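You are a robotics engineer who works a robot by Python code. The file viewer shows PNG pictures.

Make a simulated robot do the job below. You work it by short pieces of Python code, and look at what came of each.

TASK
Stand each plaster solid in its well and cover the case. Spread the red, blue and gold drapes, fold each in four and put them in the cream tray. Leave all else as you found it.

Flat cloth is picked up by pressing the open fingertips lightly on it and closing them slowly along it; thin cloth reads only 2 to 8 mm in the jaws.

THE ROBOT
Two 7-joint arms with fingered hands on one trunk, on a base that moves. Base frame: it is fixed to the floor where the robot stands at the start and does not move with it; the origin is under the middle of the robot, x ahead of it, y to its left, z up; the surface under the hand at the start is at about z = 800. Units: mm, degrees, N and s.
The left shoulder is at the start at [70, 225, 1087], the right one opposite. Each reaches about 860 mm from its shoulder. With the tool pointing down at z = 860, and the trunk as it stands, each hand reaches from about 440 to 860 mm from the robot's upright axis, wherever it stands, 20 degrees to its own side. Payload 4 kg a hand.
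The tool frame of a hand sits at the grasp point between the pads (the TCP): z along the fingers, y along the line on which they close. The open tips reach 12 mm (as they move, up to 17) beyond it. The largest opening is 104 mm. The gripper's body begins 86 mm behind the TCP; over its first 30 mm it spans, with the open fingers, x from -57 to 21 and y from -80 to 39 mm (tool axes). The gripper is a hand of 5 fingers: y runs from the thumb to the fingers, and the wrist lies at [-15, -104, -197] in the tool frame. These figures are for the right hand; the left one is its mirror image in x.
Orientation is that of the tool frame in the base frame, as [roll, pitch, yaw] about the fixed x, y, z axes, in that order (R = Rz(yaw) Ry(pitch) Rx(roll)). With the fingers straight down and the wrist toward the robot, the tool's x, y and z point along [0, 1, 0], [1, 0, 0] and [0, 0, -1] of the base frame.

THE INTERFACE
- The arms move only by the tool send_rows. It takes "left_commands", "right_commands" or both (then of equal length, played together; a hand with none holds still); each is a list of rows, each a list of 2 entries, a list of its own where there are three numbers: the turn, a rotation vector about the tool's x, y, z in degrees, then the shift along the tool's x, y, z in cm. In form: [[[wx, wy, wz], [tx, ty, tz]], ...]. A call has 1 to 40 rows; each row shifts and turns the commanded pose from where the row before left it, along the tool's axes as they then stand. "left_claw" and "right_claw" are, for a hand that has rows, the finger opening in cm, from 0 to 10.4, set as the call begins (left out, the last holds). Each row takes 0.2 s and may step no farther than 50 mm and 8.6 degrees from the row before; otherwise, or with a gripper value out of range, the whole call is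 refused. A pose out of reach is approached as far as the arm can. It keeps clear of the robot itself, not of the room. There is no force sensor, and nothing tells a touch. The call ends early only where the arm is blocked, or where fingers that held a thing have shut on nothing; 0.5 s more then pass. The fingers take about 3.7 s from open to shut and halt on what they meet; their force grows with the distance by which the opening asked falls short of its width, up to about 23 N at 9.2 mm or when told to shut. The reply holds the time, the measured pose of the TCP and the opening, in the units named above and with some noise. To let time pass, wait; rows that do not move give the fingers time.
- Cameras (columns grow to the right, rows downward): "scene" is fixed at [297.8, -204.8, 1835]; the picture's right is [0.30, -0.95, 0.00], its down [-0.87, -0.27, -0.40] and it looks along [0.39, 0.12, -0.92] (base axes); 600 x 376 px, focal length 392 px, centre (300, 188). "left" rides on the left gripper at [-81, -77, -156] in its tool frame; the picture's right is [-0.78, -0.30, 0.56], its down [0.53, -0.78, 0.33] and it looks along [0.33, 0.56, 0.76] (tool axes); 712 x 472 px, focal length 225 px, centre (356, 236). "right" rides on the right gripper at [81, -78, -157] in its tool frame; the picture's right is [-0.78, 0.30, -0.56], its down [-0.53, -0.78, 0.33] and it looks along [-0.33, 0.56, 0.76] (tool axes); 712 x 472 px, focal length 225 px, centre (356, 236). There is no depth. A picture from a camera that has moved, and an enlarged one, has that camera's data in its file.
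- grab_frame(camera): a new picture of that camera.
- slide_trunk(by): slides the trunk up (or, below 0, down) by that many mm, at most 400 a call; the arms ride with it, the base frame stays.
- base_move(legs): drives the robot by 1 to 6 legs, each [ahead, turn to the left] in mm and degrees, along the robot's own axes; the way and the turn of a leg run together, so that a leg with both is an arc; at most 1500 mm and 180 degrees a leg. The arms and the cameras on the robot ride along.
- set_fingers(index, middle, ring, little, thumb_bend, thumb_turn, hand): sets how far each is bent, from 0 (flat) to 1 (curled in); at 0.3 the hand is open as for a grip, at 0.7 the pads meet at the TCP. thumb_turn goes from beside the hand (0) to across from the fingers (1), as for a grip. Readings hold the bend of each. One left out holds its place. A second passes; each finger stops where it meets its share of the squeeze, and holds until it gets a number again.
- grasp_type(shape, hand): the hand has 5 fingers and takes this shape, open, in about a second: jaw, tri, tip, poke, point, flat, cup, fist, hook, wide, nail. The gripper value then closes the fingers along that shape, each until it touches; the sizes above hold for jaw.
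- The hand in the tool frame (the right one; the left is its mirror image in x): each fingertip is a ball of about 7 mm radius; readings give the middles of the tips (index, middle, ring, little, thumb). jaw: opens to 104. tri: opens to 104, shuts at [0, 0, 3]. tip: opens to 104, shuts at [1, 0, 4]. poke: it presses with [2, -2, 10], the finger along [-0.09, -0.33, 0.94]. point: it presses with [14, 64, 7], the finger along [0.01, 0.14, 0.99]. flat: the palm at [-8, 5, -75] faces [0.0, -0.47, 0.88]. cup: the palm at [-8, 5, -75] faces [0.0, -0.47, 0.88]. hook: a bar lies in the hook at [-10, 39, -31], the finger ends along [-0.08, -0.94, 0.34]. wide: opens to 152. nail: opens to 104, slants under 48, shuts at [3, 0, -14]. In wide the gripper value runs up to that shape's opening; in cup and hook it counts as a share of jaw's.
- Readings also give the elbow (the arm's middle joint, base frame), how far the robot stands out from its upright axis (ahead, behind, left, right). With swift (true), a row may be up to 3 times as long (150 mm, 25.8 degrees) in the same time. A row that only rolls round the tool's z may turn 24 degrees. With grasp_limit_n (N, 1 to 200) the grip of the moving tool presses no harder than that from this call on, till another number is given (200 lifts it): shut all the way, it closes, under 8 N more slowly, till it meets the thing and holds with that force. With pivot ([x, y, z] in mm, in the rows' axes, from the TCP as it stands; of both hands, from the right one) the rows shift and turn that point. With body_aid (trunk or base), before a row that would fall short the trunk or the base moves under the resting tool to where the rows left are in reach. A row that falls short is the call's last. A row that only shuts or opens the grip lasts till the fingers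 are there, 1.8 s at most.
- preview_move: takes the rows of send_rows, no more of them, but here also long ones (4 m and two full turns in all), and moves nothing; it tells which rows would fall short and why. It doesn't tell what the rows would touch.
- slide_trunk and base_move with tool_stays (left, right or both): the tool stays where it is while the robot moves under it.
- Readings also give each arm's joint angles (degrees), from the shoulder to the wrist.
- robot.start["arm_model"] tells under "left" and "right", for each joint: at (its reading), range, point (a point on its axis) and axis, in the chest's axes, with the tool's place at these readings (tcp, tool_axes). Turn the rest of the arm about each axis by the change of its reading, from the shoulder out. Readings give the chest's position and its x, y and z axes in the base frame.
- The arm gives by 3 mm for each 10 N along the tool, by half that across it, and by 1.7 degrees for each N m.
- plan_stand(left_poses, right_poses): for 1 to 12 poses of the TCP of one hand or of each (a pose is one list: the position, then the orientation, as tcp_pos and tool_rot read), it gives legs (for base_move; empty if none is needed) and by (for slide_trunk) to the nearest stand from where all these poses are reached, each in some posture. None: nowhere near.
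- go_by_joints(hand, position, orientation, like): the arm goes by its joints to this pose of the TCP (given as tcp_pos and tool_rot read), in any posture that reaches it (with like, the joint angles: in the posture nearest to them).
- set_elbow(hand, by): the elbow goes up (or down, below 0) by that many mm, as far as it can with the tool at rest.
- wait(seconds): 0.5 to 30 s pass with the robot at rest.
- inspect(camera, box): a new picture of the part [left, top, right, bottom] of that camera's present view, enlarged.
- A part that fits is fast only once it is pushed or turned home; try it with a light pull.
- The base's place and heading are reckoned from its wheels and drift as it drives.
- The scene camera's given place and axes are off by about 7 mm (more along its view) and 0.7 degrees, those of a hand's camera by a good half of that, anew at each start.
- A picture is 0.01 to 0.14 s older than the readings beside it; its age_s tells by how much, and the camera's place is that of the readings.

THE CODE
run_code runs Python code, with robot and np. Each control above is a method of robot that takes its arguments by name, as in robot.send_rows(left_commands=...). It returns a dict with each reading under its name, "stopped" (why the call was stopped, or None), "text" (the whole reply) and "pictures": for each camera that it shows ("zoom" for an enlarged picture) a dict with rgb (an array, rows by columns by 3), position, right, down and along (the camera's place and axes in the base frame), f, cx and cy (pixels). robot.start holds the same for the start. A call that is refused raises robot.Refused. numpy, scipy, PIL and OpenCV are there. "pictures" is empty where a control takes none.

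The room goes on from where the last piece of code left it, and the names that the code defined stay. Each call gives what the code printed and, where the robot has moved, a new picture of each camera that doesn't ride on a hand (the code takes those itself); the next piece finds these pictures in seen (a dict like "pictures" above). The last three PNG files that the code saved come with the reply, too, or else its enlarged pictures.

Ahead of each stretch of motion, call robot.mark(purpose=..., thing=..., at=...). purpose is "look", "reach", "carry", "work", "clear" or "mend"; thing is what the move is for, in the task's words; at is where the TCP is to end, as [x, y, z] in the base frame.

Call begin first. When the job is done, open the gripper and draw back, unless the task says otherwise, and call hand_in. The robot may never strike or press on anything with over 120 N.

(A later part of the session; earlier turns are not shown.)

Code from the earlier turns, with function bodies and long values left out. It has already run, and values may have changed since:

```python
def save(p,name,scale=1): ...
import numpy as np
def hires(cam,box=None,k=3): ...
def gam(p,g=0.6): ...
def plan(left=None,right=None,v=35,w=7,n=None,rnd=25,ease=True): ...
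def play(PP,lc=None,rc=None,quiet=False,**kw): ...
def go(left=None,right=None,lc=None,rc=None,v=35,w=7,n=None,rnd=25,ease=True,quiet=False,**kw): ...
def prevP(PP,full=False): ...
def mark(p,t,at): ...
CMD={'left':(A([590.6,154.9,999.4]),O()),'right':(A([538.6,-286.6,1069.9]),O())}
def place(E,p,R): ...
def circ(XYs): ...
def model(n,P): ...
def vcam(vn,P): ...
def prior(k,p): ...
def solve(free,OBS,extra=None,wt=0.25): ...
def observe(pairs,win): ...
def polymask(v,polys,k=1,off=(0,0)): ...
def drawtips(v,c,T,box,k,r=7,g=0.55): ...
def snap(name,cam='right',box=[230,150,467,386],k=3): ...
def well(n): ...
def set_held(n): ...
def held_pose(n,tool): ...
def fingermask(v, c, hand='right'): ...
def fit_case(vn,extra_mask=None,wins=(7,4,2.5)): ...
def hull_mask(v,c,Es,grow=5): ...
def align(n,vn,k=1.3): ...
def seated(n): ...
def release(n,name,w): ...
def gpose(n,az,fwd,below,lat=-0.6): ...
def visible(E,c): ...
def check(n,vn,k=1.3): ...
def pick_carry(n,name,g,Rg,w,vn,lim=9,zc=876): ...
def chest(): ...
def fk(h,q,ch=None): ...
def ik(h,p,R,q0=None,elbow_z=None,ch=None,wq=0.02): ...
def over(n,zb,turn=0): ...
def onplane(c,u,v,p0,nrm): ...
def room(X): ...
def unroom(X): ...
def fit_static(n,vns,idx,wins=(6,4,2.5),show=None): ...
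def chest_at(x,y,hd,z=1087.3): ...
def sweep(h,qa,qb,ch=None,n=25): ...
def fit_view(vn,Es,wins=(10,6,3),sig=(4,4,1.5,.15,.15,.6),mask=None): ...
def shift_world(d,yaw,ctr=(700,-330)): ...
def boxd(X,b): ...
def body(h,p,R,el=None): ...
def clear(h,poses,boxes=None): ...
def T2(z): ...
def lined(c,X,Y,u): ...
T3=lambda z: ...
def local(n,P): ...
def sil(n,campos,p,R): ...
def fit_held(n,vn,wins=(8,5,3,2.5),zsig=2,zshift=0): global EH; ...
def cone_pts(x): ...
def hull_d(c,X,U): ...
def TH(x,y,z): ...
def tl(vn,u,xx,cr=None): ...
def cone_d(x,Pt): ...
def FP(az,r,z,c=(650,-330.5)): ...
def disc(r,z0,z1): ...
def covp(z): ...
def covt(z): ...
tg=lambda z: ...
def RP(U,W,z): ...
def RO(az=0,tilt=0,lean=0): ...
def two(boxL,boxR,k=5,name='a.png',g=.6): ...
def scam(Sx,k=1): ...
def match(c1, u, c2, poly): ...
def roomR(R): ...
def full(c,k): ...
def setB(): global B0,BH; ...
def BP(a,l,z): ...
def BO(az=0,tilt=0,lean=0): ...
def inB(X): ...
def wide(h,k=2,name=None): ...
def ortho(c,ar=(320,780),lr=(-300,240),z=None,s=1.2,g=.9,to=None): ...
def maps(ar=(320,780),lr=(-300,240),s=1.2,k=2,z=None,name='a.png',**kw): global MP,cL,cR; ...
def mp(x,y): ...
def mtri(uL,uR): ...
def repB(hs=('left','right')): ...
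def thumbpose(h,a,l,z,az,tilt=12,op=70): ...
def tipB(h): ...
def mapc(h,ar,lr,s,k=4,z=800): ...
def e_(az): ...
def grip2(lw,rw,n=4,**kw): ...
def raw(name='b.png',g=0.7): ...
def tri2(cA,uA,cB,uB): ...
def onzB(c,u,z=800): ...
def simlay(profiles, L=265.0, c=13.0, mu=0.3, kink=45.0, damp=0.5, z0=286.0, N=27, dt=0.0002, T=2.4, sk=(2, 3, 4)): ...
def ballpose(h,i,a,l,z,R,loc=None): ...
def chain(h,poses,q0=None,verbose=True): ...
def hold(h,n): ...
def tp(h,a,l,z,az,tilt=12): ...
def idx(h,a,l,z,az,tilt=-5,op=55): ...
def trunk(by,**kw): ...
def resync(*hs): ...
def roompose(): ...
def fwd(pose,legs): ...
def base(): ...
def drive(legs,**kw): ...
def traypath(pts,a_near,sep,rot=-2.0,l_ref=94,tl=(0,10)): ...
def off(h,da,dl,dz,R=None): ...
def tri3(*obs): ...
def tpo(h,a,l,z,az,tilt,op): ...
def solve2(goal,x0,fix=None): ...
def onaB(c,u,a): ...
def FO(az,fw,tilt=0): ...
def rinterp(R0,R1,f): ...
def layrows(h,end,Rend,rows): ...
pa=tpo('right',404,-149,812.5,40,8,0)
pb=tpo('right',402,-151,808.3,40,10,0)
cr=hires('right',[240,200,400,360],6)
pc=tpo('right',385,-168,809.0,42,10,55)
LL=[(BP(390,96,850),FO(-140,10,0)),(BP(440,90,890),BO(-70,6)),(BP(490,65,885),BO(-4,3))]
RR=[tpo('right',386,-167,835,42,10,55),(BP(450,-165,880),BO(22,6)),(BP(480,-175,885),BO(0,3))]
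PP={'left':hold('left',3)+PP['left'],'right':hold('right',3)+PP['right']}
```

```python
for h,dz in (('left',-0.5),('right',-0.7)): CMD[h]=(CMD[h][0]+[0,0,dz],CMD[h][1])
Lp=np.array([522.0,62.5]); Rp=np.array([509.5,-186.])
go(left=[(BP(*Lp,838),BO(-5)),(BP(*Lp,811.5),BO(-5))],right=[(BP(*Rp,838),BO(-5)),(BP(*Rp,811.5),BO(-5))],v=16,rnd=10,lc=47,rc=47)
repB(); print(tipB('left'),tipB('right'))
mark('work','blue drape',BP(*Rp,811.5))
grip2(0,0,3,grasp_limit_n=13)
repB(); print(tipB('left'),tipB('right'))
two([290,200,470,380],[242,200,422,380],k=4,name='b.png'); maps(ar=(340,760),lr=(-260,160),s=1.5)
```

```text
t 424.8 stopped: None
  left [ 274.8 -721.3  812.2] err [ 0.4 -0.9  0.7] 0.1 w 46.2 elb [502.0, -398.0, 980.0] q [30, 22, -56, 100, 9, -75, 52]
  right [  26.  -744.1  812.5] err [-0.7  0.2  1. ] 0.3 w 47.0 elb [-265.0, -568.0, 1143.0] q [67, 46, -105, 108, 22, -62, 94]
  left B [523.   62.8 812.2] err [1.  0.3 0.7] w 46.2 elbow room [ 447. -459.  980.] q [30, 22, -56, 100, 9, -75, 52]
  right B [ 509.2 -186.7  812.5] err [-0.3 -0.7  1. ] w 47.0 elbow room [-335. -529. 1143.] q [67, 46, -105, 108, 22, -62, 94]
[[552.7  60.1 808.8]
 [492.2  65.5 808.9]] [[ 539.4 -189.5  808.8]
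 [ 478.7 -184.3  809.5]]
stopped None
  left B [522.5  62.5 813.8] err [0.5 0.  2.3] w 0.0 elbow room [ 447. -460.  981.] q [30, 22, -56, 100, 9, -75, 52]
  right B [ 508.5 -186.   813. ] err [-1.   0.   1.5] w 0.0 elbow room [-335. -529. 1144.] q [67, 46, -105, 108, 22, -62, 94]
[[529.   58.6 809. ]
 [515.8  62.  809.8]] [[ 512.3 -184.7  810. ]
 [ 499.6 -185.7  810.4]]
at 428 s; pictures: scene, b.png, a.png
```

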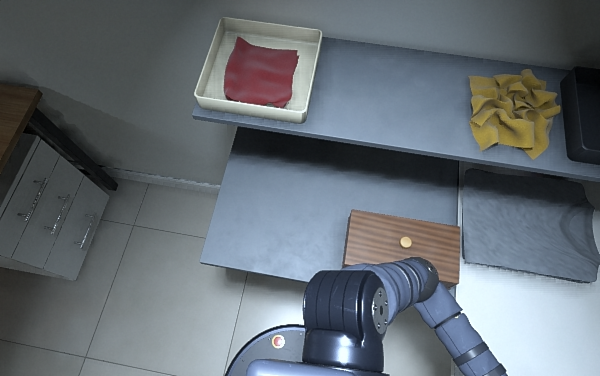

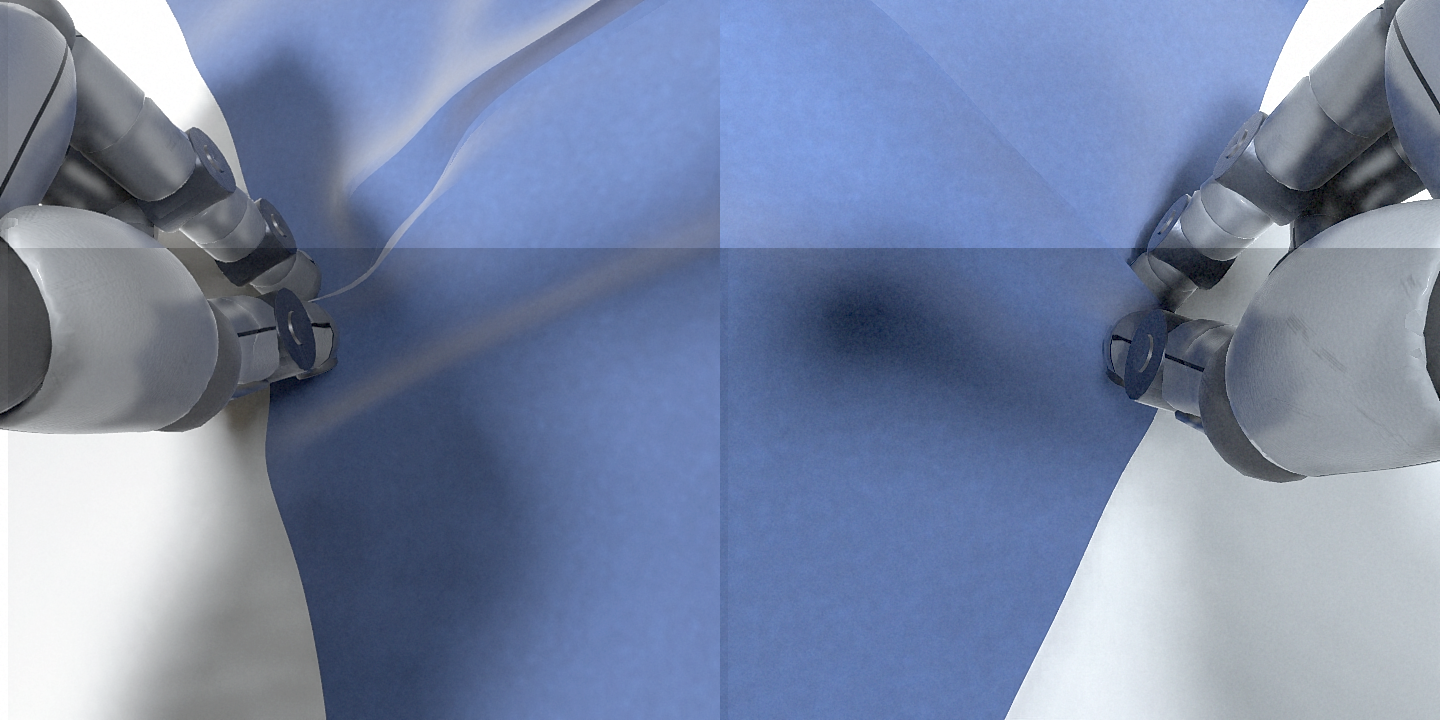

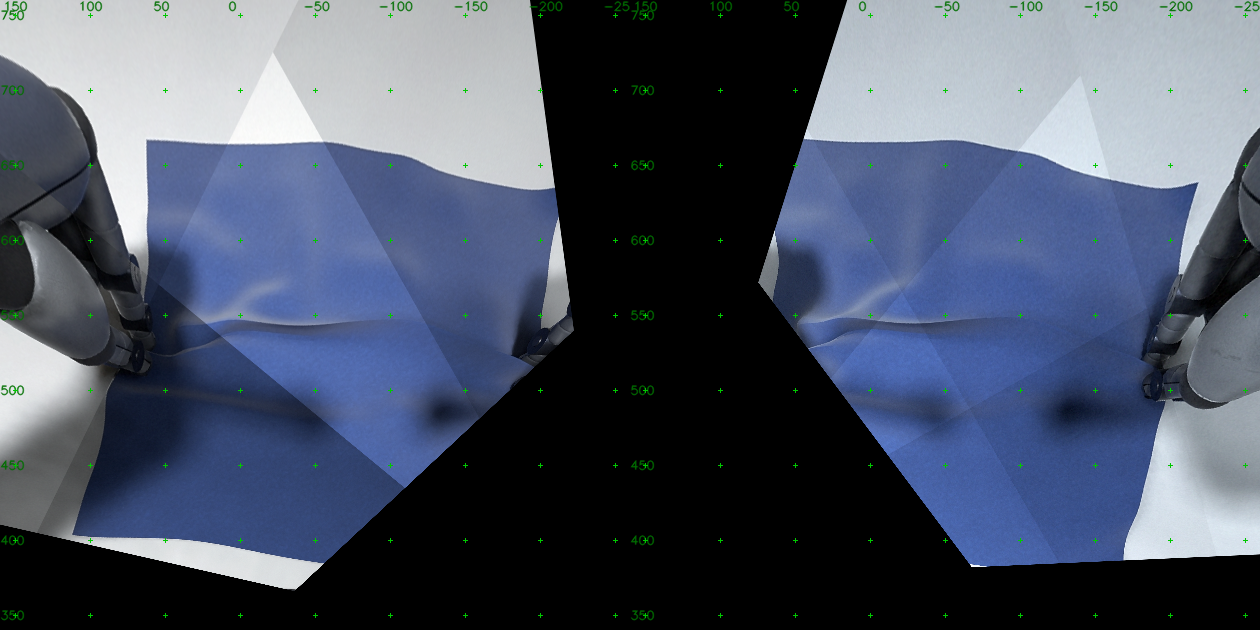

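```python
mark('work','blue drape',BP(630,-180,968))
PP=plan(left=[(BP(524,63,850),BO(-5,3)),(BP(560,66,920),BO(-2,8)),(BP(630,68,968),BO(0,14))],right=[(BP(512,-185,850),BO(-5,3)),(BP(555,-182,920),BO(-2,8)),(BP(630,-180,968),BO(0,14))],v=18,rnd=35)
play(PP); repB()
cl=hires('left',[350,70,712,350],3); cr=hires('right',[0,60,360,350],3)
save(gam(cl,0.7),'b.png'); save(gam(cr,0.7),'c.png')
```

```text
t 431.8 stopped: None
  left [ 296.  -827.3  967.1] err [ 0.4 -0.9 -0.9] 0.3 w 0.0 elb [492.0, -468.0, 1027.0] q [45, 18, -50, 98, 7, -80, 50]
  right [  49.4 -863.2  967.4] err [-0.9 -0.6 -0.6] 0.1 w 0.0 elb [-259.0, -589.0, 1208.0] q [83, 45, -100, 104, 29, -59, 82]
  left B [630.9  68.3 967.1] err [ 0.9  0.3 -0.9] w 0.0 elbow room [ 428. -527. 1027.] q [45, 18, -50, 98, 7, -80, 50]
  right B [ 630.4 -180.9  967.4] err [ 0.4 -0.9 -0.6] w 0.0 elbow room [-332. -551. 1208.] q [83, 45, -100, 104, 29, -59, 82]
at 432 s; pictures: scene, b.png, c.png
```

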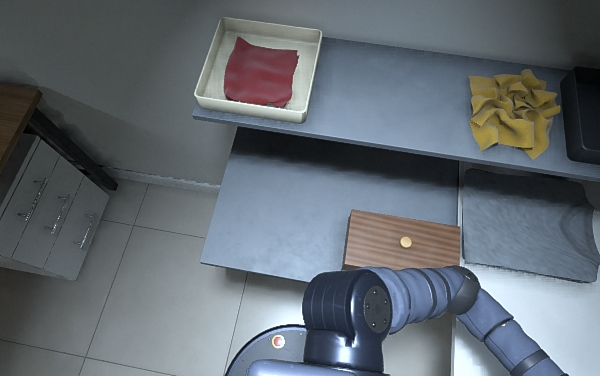

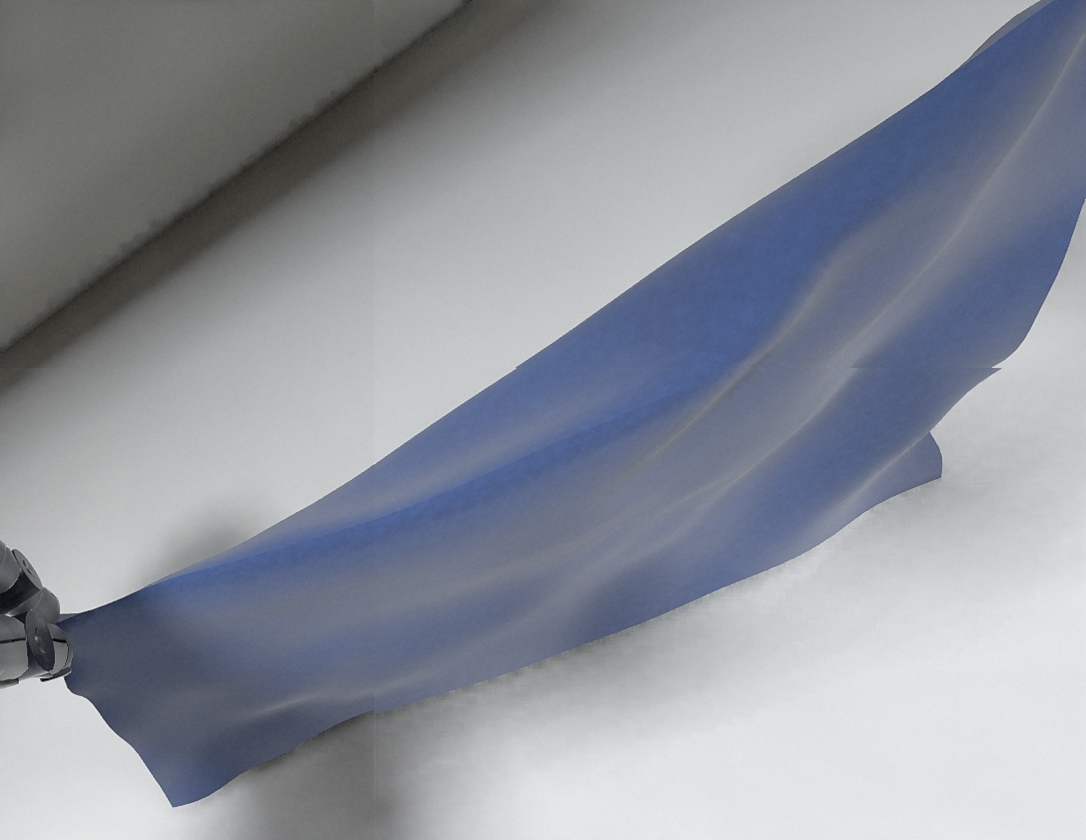

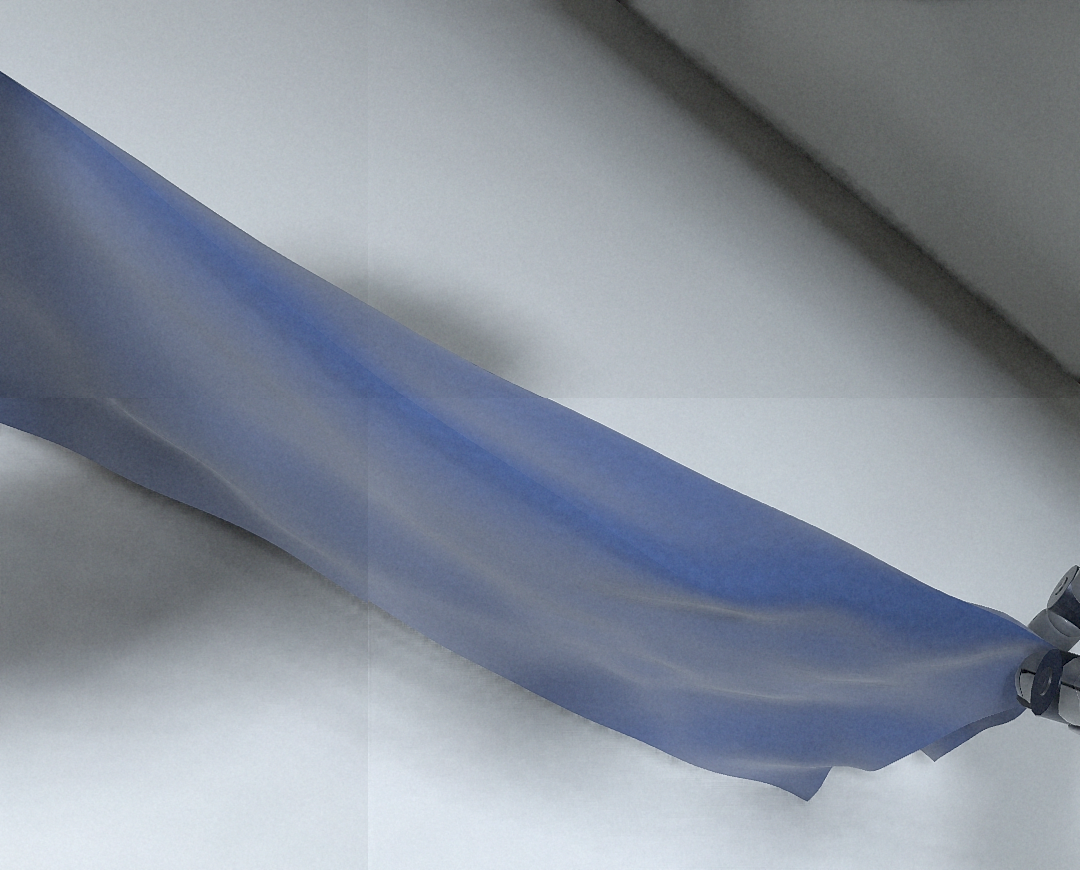

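```python
print(tri3((cl,(940,478)),(cr,(808,800))))
rows=[(-36,-14),(-34,-33),(-31,-36),(-28,-32),(-22,-23),(-14,-11)]
PL=layrows('left',(466,68,820),BO(0,24),rows); PR=layrows('right',(466,-181,820),BO(0,24),rows)
clear('left',PL); prevP({'left':PL,'right':PR})
mark('work','blue drape',PR[-1][0])
play({'left':PL,'right':PR})
repB(); maps(ar=(380,700),lr=(-260,160),s=1.5); raw()
```

```text
(array([ 638.5, -177.1,  778.3]), [0.3, 0.3])
clearance left {'shelf': (167, 4), 'tray': (348, 4), 'shelf2': (183, 0), 'cover': (76, 5)}
preview 6 rows: every row is in reach
t 435.1 stopped: None
  left [ 271.9 -664.6  819.3] err [ 0.3 -0.4 -0.7] 0.1 w 0.0 elb [520.1, -316.0, 957.0] q [15, 28, -64, 113, -32, -71, 75]
  right [  24.1 -699.9  819.4] err [-1.2  0.6 -0.6] 0.4 w 0.0 elb [-289.0, -527.0, 1104.0] q [54, 50, -109, 119, -23, -74, 110]
  left B [466.5  68.2 819.3] err [ 0.5  0.2 -0.7] w 0.0 elbow room [ 475. -380.  957.] q [15, 28, -64, 113, -32, -71, 75]
  right B [ 465.2 -182.1  819.4] err [-0.8 -1.1 -0.6] w 0.0 elbow room [-354. -486. 1104.] q [54, 50, -109, 119, -23, -74, 110]
at 435 s; pictures: scene, a.png, b.png
```

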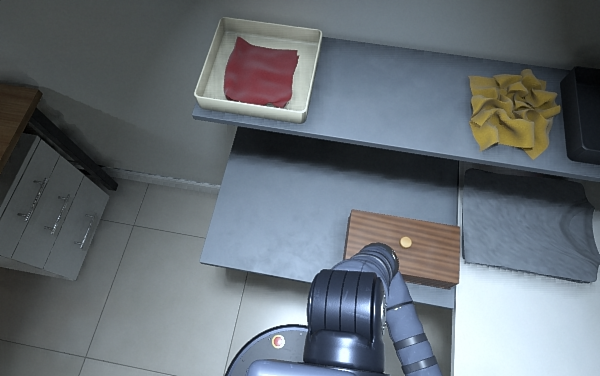

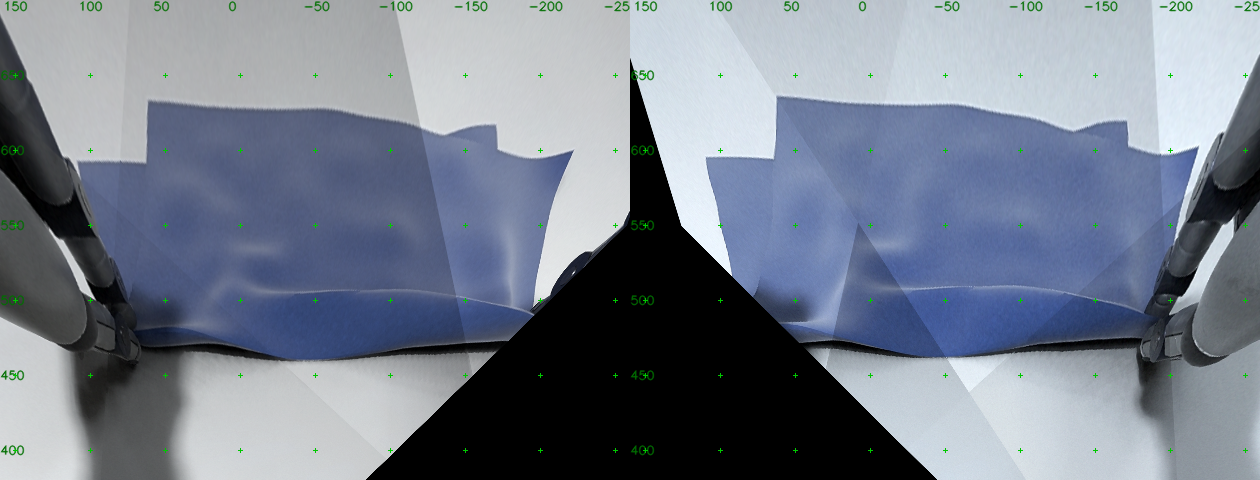

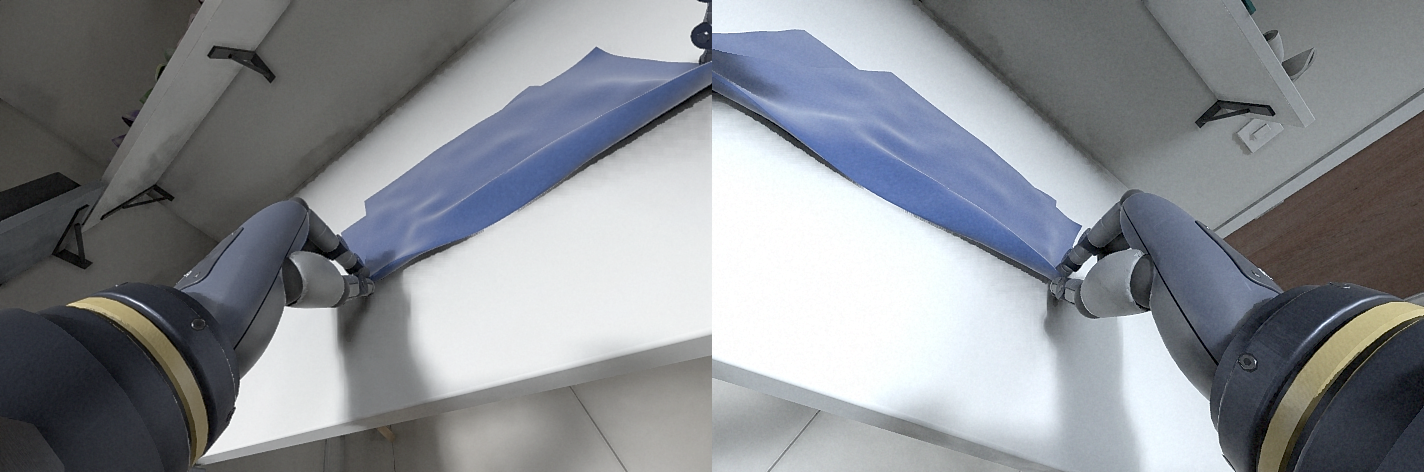

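```python
mark('clear','blue drape',BP(480,-160,890))
PP=plan(left=[(BP(464,68,848),BO(-3,22)),(BP(490,85,890),BO(-25,10))],right=[(BP(464,-181,848),BO(2,22)),(BP(480,-160,890),BO(20,10))],v=16)
PP={'left':hold('left',4)+PP['left'],'right':hold('right',4)+PP['right']}
play(PP,lc=55,rc=55)
repB(); maps(ar=(380,700),lr=(-260,160),s=1.5); raw()
```

```text
t 439.0 stopped: None
  left [ 292.7 -685.5  889.6] err [ 0.7 -0.1 -0.4] 0.2 w 55.8 elb [595.0, -375.0, 1037.0] q [35, 42, -61, 120, 19, -62, 46]
  right [  46.8 -710.8  890. ] err [-1.3  0.5  0. ] 0.4 w 57.2 elb [-311.0, -542.0, 1188.0] q [76, 57, -111, 124, 13, -50, 82]
  left B [490.2  85.7 889.6] err [ 0.2  0.7 -0.4] w 55.8 elbow room [ 542. -448. 1037.] q [35, 42, -61, 120, 19, -62, 46]
  right B [ 479.3 -161.2  890. ] err [-0.7 -1.2  0. ] w 57.2 elbow room [-378. -498. 1188.] q [76, 57, -111, 124, 13, -50, 82]
at 439 s; pictures: scene, a.png, b.png
```

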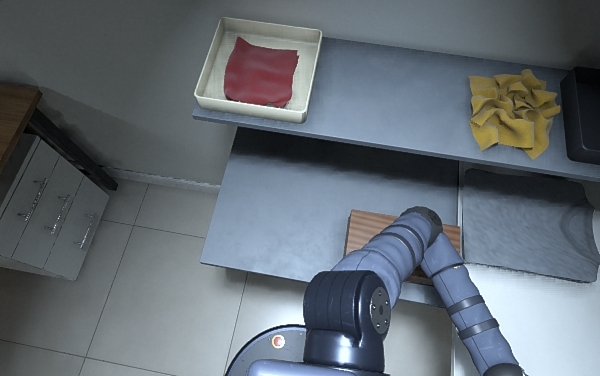

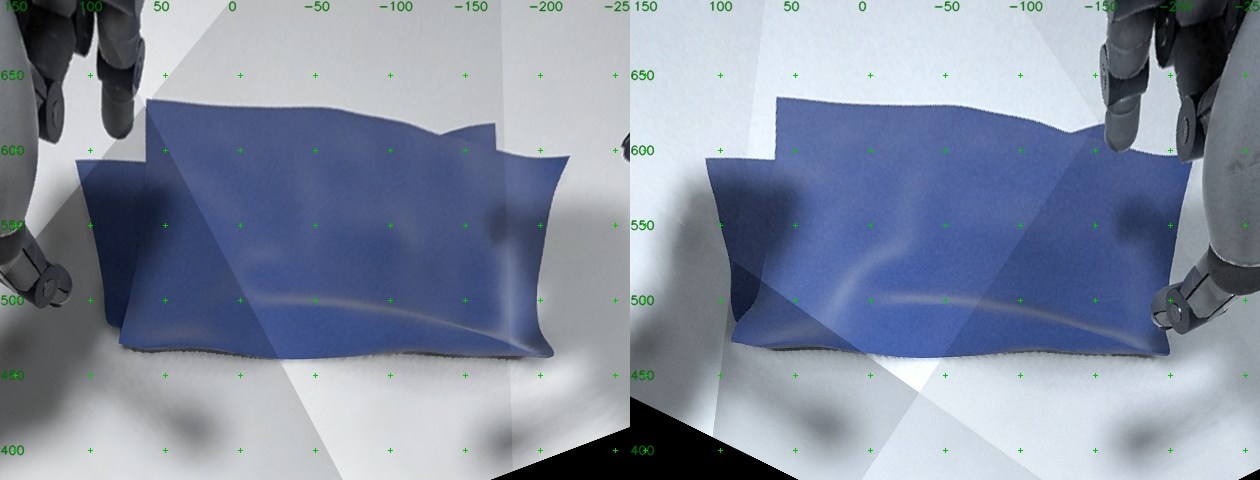

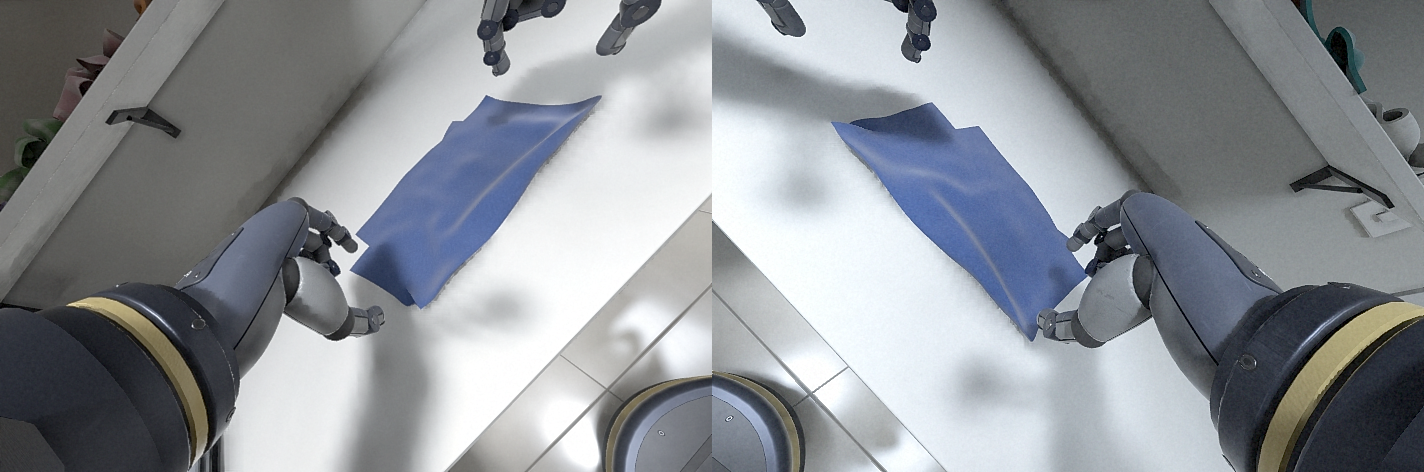

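```python
for h,dz in (('left',0.5),('right',0.8)): CMD[h]=(CMD[h][0]+[0,0,dz],CMD[h][1])
LL=[(BP(540,115,880),BO(-50,0)),idx('left',582,98,835,-70),idx('left',582,98,807.2,-70)]
RR=[(BP(495,-70,880),BO(50,2)),idx('right',518,38,845,72),idx('right',518,38,811.0,72)]
clear('left',LL+[idx('left',613,97,807,-70)])
PP=plan(left=LL,right=RR,v=24,rnd=18); prevP(PP)
mark('mend','blue drape',LL[-1][0])
play(PP)
repB(); print(tipB('left'),tipB('right')); maps(ar=(380,700),lr=(-260,160),s=1.5)
```

```text
clearance left {'shelf': (142, 0), 'tray': (326, 0), 'shelf2': (188, 3), 'cover': (86, 0)}
preview 12 rows: every row is in reach
t 442.0 stopped: None
  left [ 347.4 -759.4  815. ] err [-0.4 -0.8  1.1] 0.1 w 55.4 elb [567.0, -458.0, 1080.0] q [54, 33, -70, 74, 82, -54, -40]
  right [ 215.5 -715.   816.7] err [-1.  -0.6 -1. ] 0.2 w 56.9 elb [-105.0, -644.0, 1216.0] q [87, 16, -128, 85, 94, -19, -6]
  left B [571.3 129.  815. ] err [ 0.7 -0.5  1.1] w 55.4 elbow room [ 504. -527. 1080.] q [54, 33, -70, 74, 82, -54, -40]
  right B [508.1   5.  816.7] err [ 0.4 -1.1 -1. ] w 56.9 elbow room [-187. -625. 1216.] q [87, 16, -128, 85, 94, -19, -6]
[[582.3  96.9 807.9]
 [559.5 161.7 815.2]] [[519.1  38.2 809.5]
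 [497.  -29.2 817.3]]
at 442 s; pictures: scene, a.png
```

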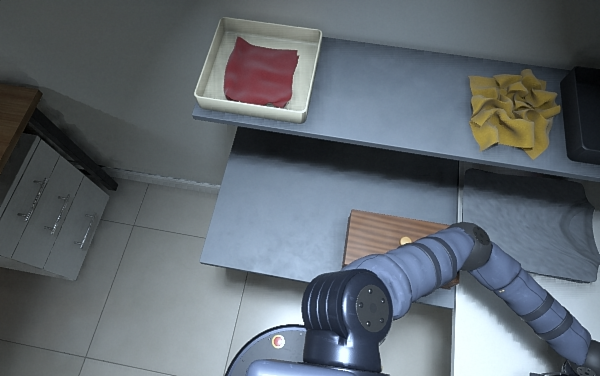

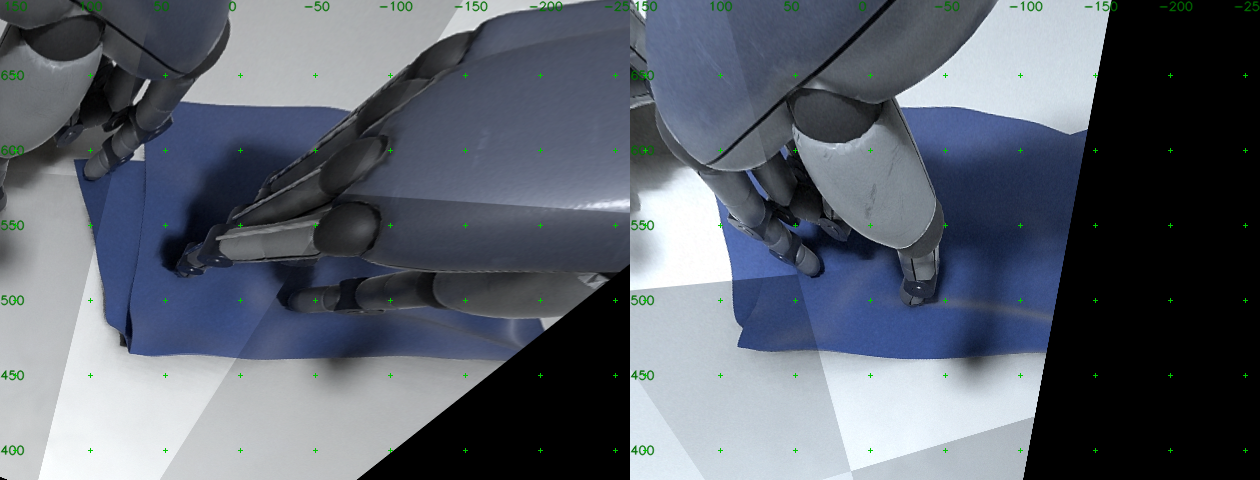

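```python
LL=[idx('left',583,98,806.2,-70),idx('left',612,97,806.2,-70)]
RR=[idx('right',518,38,810.1,72),idx('right',510,58,810.1,72)]
P0=plan(left=LL[:1],right=RR[:1],n=1)
P1={h:[(X[0][0]+(X[1][0]-X[0][0])*f,X[0][1]) for f in (0.08,0.25,0.45,0.65,0.82,0.95,1.0)] for h,X in (('left',LL),('right',RR))}
play({h:P0[h]+P1[h] for h in P0})
repB(); print(tipB('left'),tipB('right')); maps(ar=(380,700),lr=(-260,160),s=1.5)
cl=hires('left',[270,130,500,300],4); save(gam(cl,0.6),'b.png')
```

```text
t 444.8 stopped: None
  left [ 349.7 -788.5  814.9] err [-1.5 -0.1  2. ] 0.4 w 54.8 elb [545.0, -477.0, 1081.0] q [56, 28, -69, 65, 85, -56, -46]
  right [ 233.8 -703.6  815.5] err [-1.3 -0.  -1.3] 0.2 w 55.0 elb [-95.0, -644.0, 1208.0] q [86, 14, -126, 85, 88, -21, 1]
  left B [600.4 127.1 814.9] err [-0.1 -1.5  2. ] w 54.8 elbow room [ 479. -543. 1081.] q [56, 28, -69, 65, 85, -56, -46]
  right B [499.5  24.8 815.5] err [-0.2 -1.3 -1.3] w 55.0 elbow room [-177. -627. 1208.] q [86, 14, -126, 85, 88, -21, 1]
[[611.4  94.8 807.9]
 [588.7 159.7 814.9]] [[510.5  57.9 808.4]
 [488.4  -8.8 816.1]]
at 445 s; pictures: scene, a.png, b.png
```

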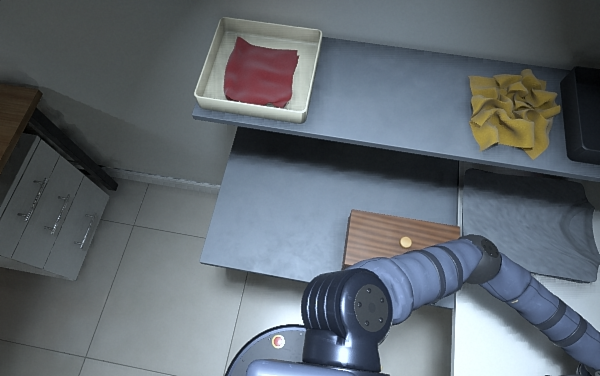

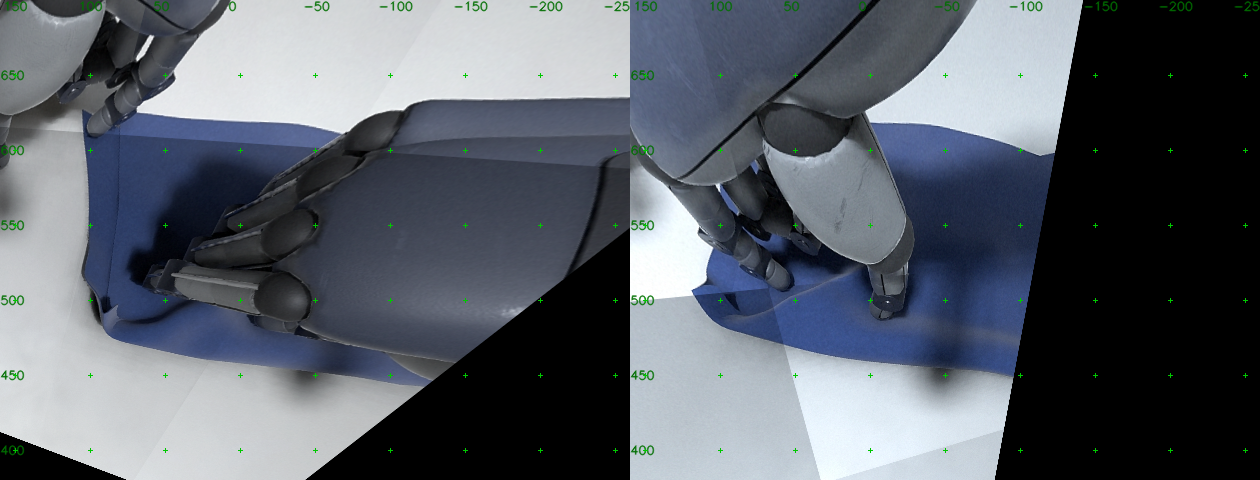

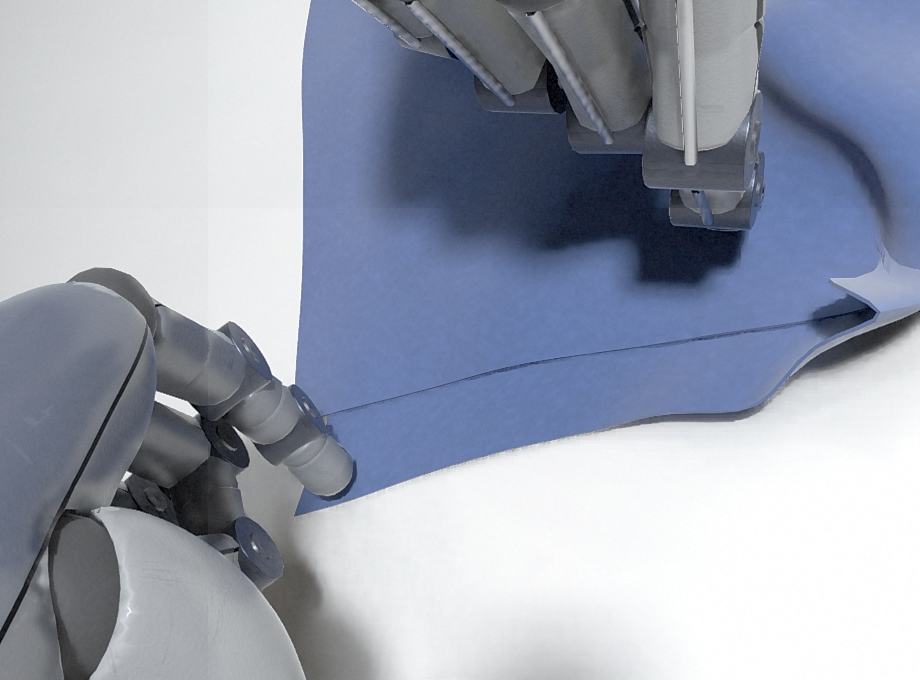

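```python
LL=[off('left',0,0,34),(BP(592,60,885),BO(-82,-2)),(BP(580,-20,885),BO(-95,0))]
RR=[off('right',0,0,34),(BP(480,-30,885),BO(78,-2)),(BP(465,-70,885),BO(80,0))]
PP=plan(left=LL,right=RR,v=22,rnd=20); prevP(PP)
mark('reach','blue drape',BP(475,-40,812))
play(PP)
repB(); maps(ar=(380,700),lr=(-260,160),s=1.5); raw()
```

```text
preview 11 rows: every row is in reach
t 447.5 stopped: None
  left [ 201.1 -790.4  883.2] err [-0.1 -0.6 -1.8] 0.3 w 55.4 elb [463.0, -533.0, 1101.0] q [63, 12, -69, 59, 91, -67, -60]
  right [ 134.  -683.7  882.6] err [-1.  -0.4 -2.4] 0.4 w 55.1 elb [-225.0, -611.0, 1237.0] q [91, 38, -121, 104, 101, -25, -26]
  left B [580.6 -20.2 883.2] err [ 0.6 -0.2 -1.8] w 55.4 elbow room [ 391. -588. 1101.] q [63, 12, -69, 59, 91, -67, -60]
  right B [465.2 -71.  882.6] err [ 0.2 -1.  -2.4] w 55.1 elbow room [-301. -577. 1237.] q [91, 38, -121, 104, 101, -25, -26]
at 447 s; pictures: scene, a.png, b.png
```

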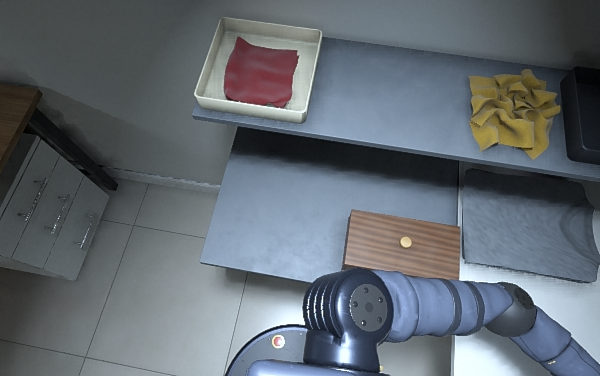

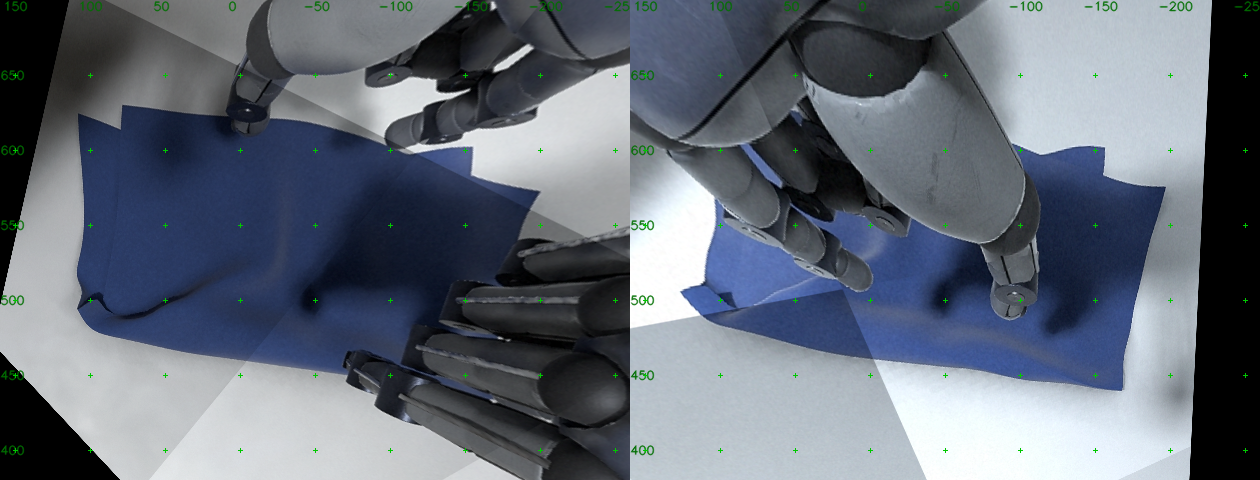

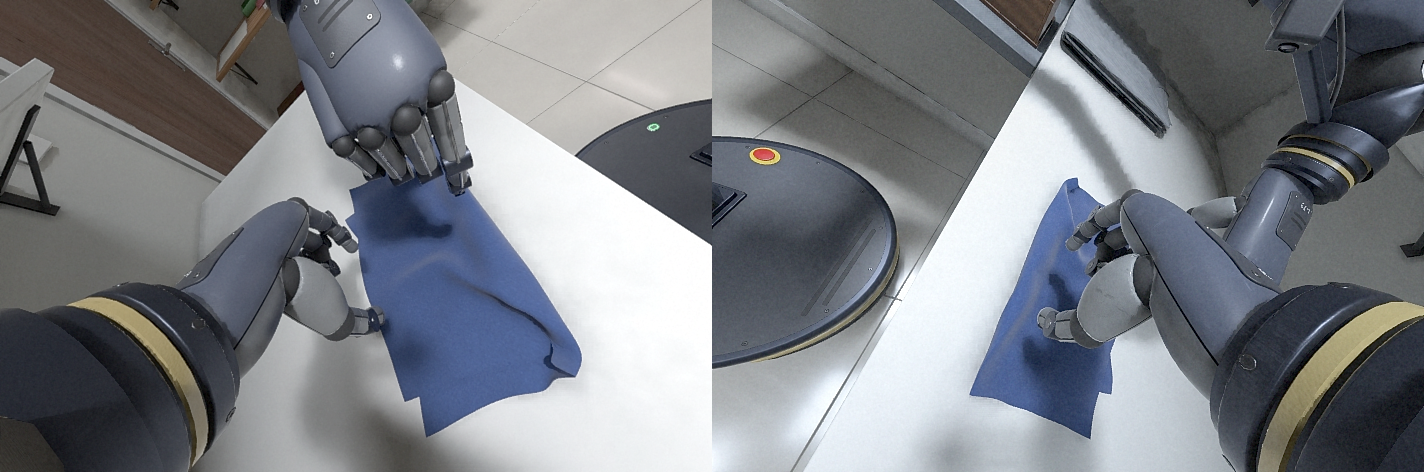

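```python
for h,dz in (('left',-0.8),('right',-1.3)): CMD[h]=(CMD[h][0]+[0,0,dz],CMD[h][1])
LL=[(BP(608,75,875),BO(-85,-3)),idx('left',621,69,835,-78),idx('left',621,69,807.2,-78)]
RR=[(BP(540,-165,880),BO(68,-3)),idx('right',593,-147,835,62),idx('right',593,-147,806.6,62)]
clear('left',LL+[idx('left',630,100,807,-78)])
PP=plan(left=LL,right=RR,v=22,rnd=18); prevP(PP)
mark('mend','blue drape',LL[-1][0])
play(PP)
repB(); print(tipB('left'),tipB('right')); two([290,190,430,330],[282,190,422,330],k=5,name='b.png')
```

```text
clearance left {'shelf': (189, 1), 'tray': (426, 1), 'shelf2': (141, 0), 'cover': (149, 3)}
preview 12 rows: every row is in reach
t 450.4 stopped: None
  left [ 326.9 -805.9  815.2] err [ 0.2 -0.2  1.3] 0.2 w 54.8 elb [511.0, -502.9, 1086.0] q [59, 21, -70, 54, 89, -60, -58]
  right [  44.9 -810.6  815.2] err [-1.  -0.6  1.9] 0.3 w 54.4 elb [-225.0, -605.0, 1184.0] q [79, 38, -114, 76, 112, -30, -40]
  left B [614.3 102.  815.2] err [0.3 0.2 1.3] w 54.8 elbow room [ 442. -564. 1086.] q [59, 21, -70, 54, 89, -60, -58]
  right B [ 577.7 -177.7  815.2] err [ 0.5 -1.1  1.9] w 54.4 elbow room [-301. -571. 1184.] q [79, 38, -114, 76, 112, -30, -40]
[[621.   68.9 808.1]
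 [607.3 136.  815.4]] [[ 594.1 -148.2  808.1]
 [ 561.  -208.9  815.8]]
at 450 s; pictures: scene, b.png
```

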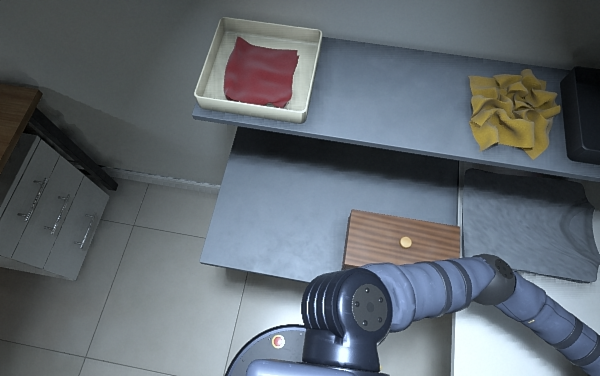

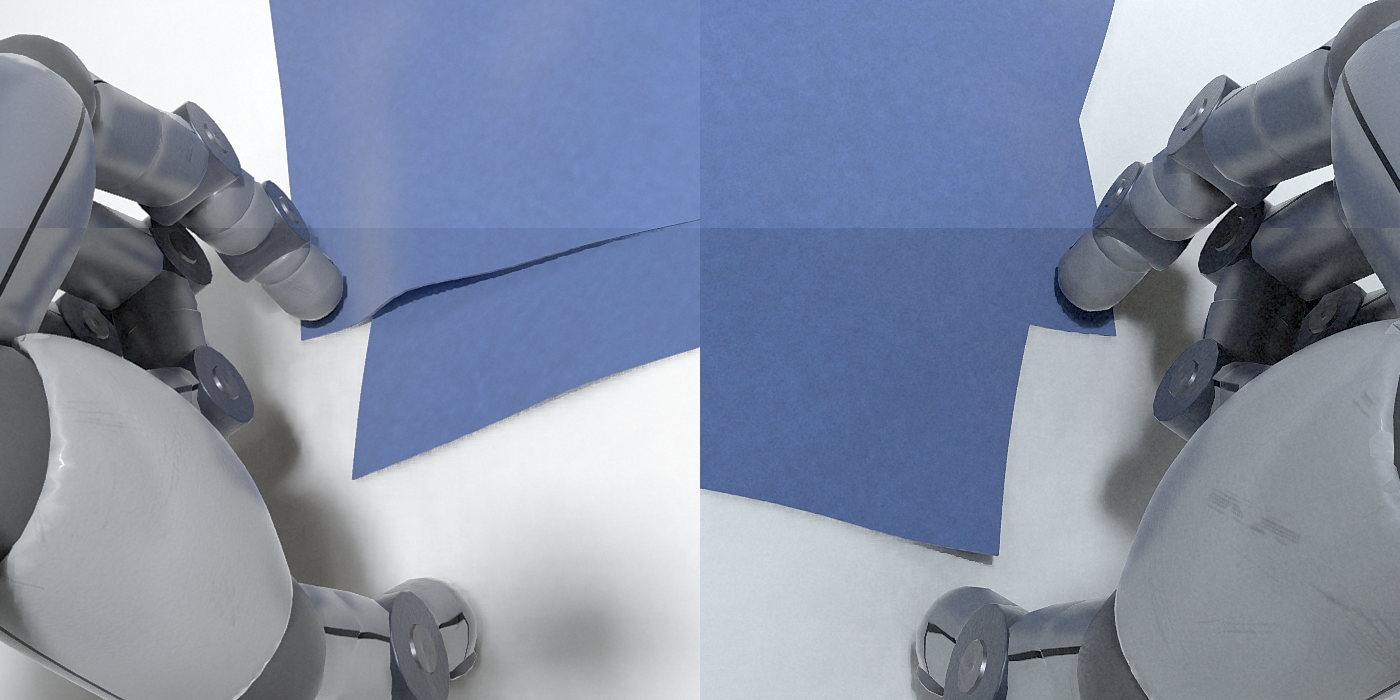

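```python
go(left=[idx('left',634,105,807.0,-78)],v=7)
repB(); maps(ar=(380,700),lr=(-260,160),s=1.5); raw()
```

```text
t 452.4 stopped: None
  left [ 363.6 -814.   815. ] err [-0.6 -0.7  1.3] 0.3 w 53.9 elb [515.0, -503.0, 1089.0] q [59, 22, -67, 49, 91, -62, -64]
  left B [627.7 137.1 815. ] err [ 0.6 -0.7  1.3] w 53.9 elbow room [ 446. -565. 1089.] q [59, 22, -67, 49, 91, -62, -64]
  right B [ 577.8 -178.   815. ] err [ 0.5 -1.4  1.7] w 54.7 elbow room [-301. -571. 1184.] q [79, 38, -114, 76, 112, -30, -40]
at 452 s; pictures: scene, a.png, b.png
```

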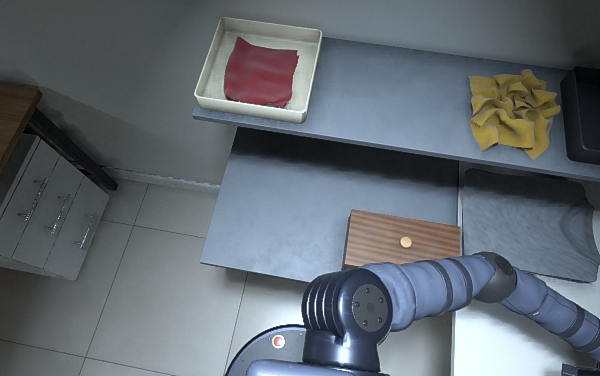

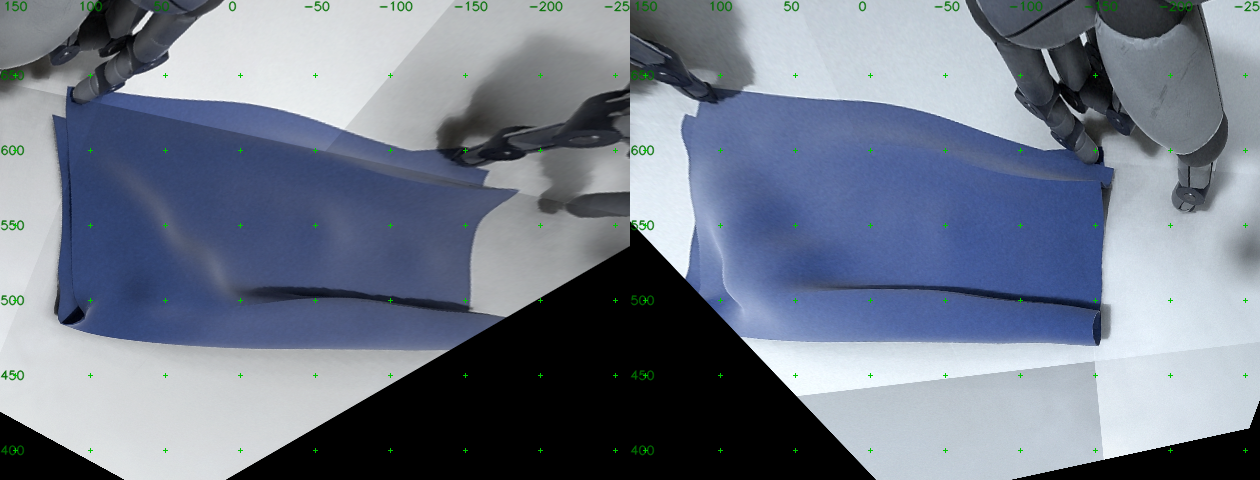

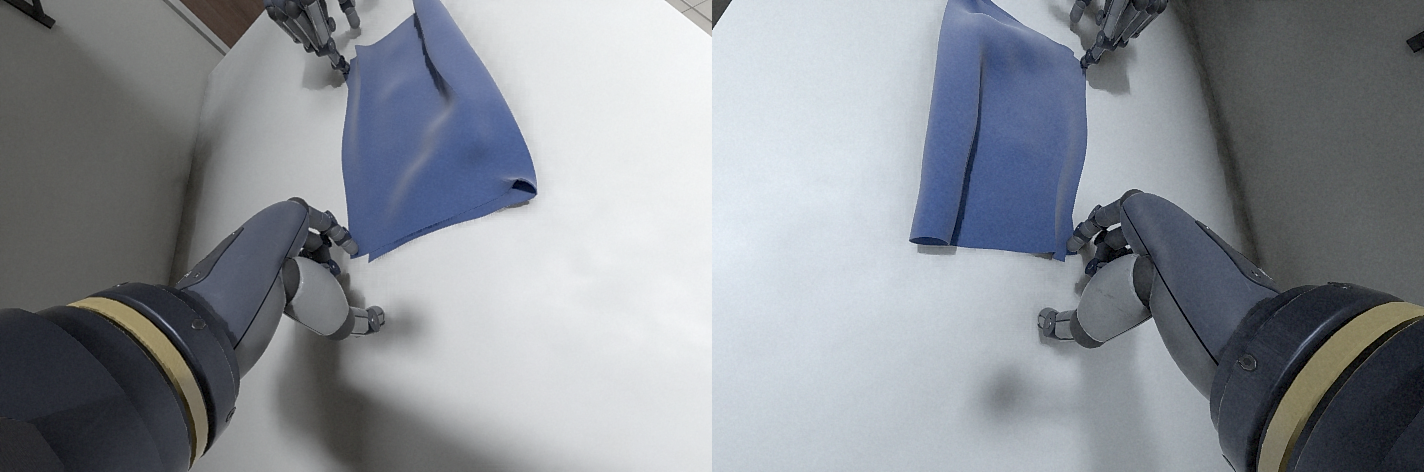

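```python
LL=[off('left',0,-4,34),(BP(600,90,880),BO(-82,-2))]
RR=[off('right',0,2,34),(BP(520,-140,880),BO(68,-2))]
PP=plan(left=LL,right=RR,v=20,rnd=20)
mark('reach','blue drape',BP(480,-30,812))
play(PP)
repB(); maps(ar=(380,700),lr=(-260,160),s=1.5); raw()
```

```text
t 455.2 stopped: None
  left [ 313.7 -794.3  879.3] err [ 0.7 -0.8 -0.7] 0.3 w 55.0 elb [536.0, -498.0, 1102.0] q [61, 26, -67, 66, 90, -65, -53]
  right [  72.5 -747.5  880.5] err [-1.3  0.5  0.5] 0.2 w 55.3 elb [-254.0, -595.0, 1235.0] q [90, 44, -120, 96, 105, -28, -28]
  left B [600.9  90.6 879.3] err [ 0.9  0.6 -0.7] w 55.0 elbow room [ 468. -562. 1102.] q [61, 26, -67, 66, 90, -65, -53]
  right B [ 519.3 -141.2  880.5] err [-0.7 -1.2  0.5] w 55.3 elbow room [-328. -558. 1235.] q [90, 44, -120, 96, 105, -28, -28]
at 455 s; pictures: scene, a.png, b.png
```

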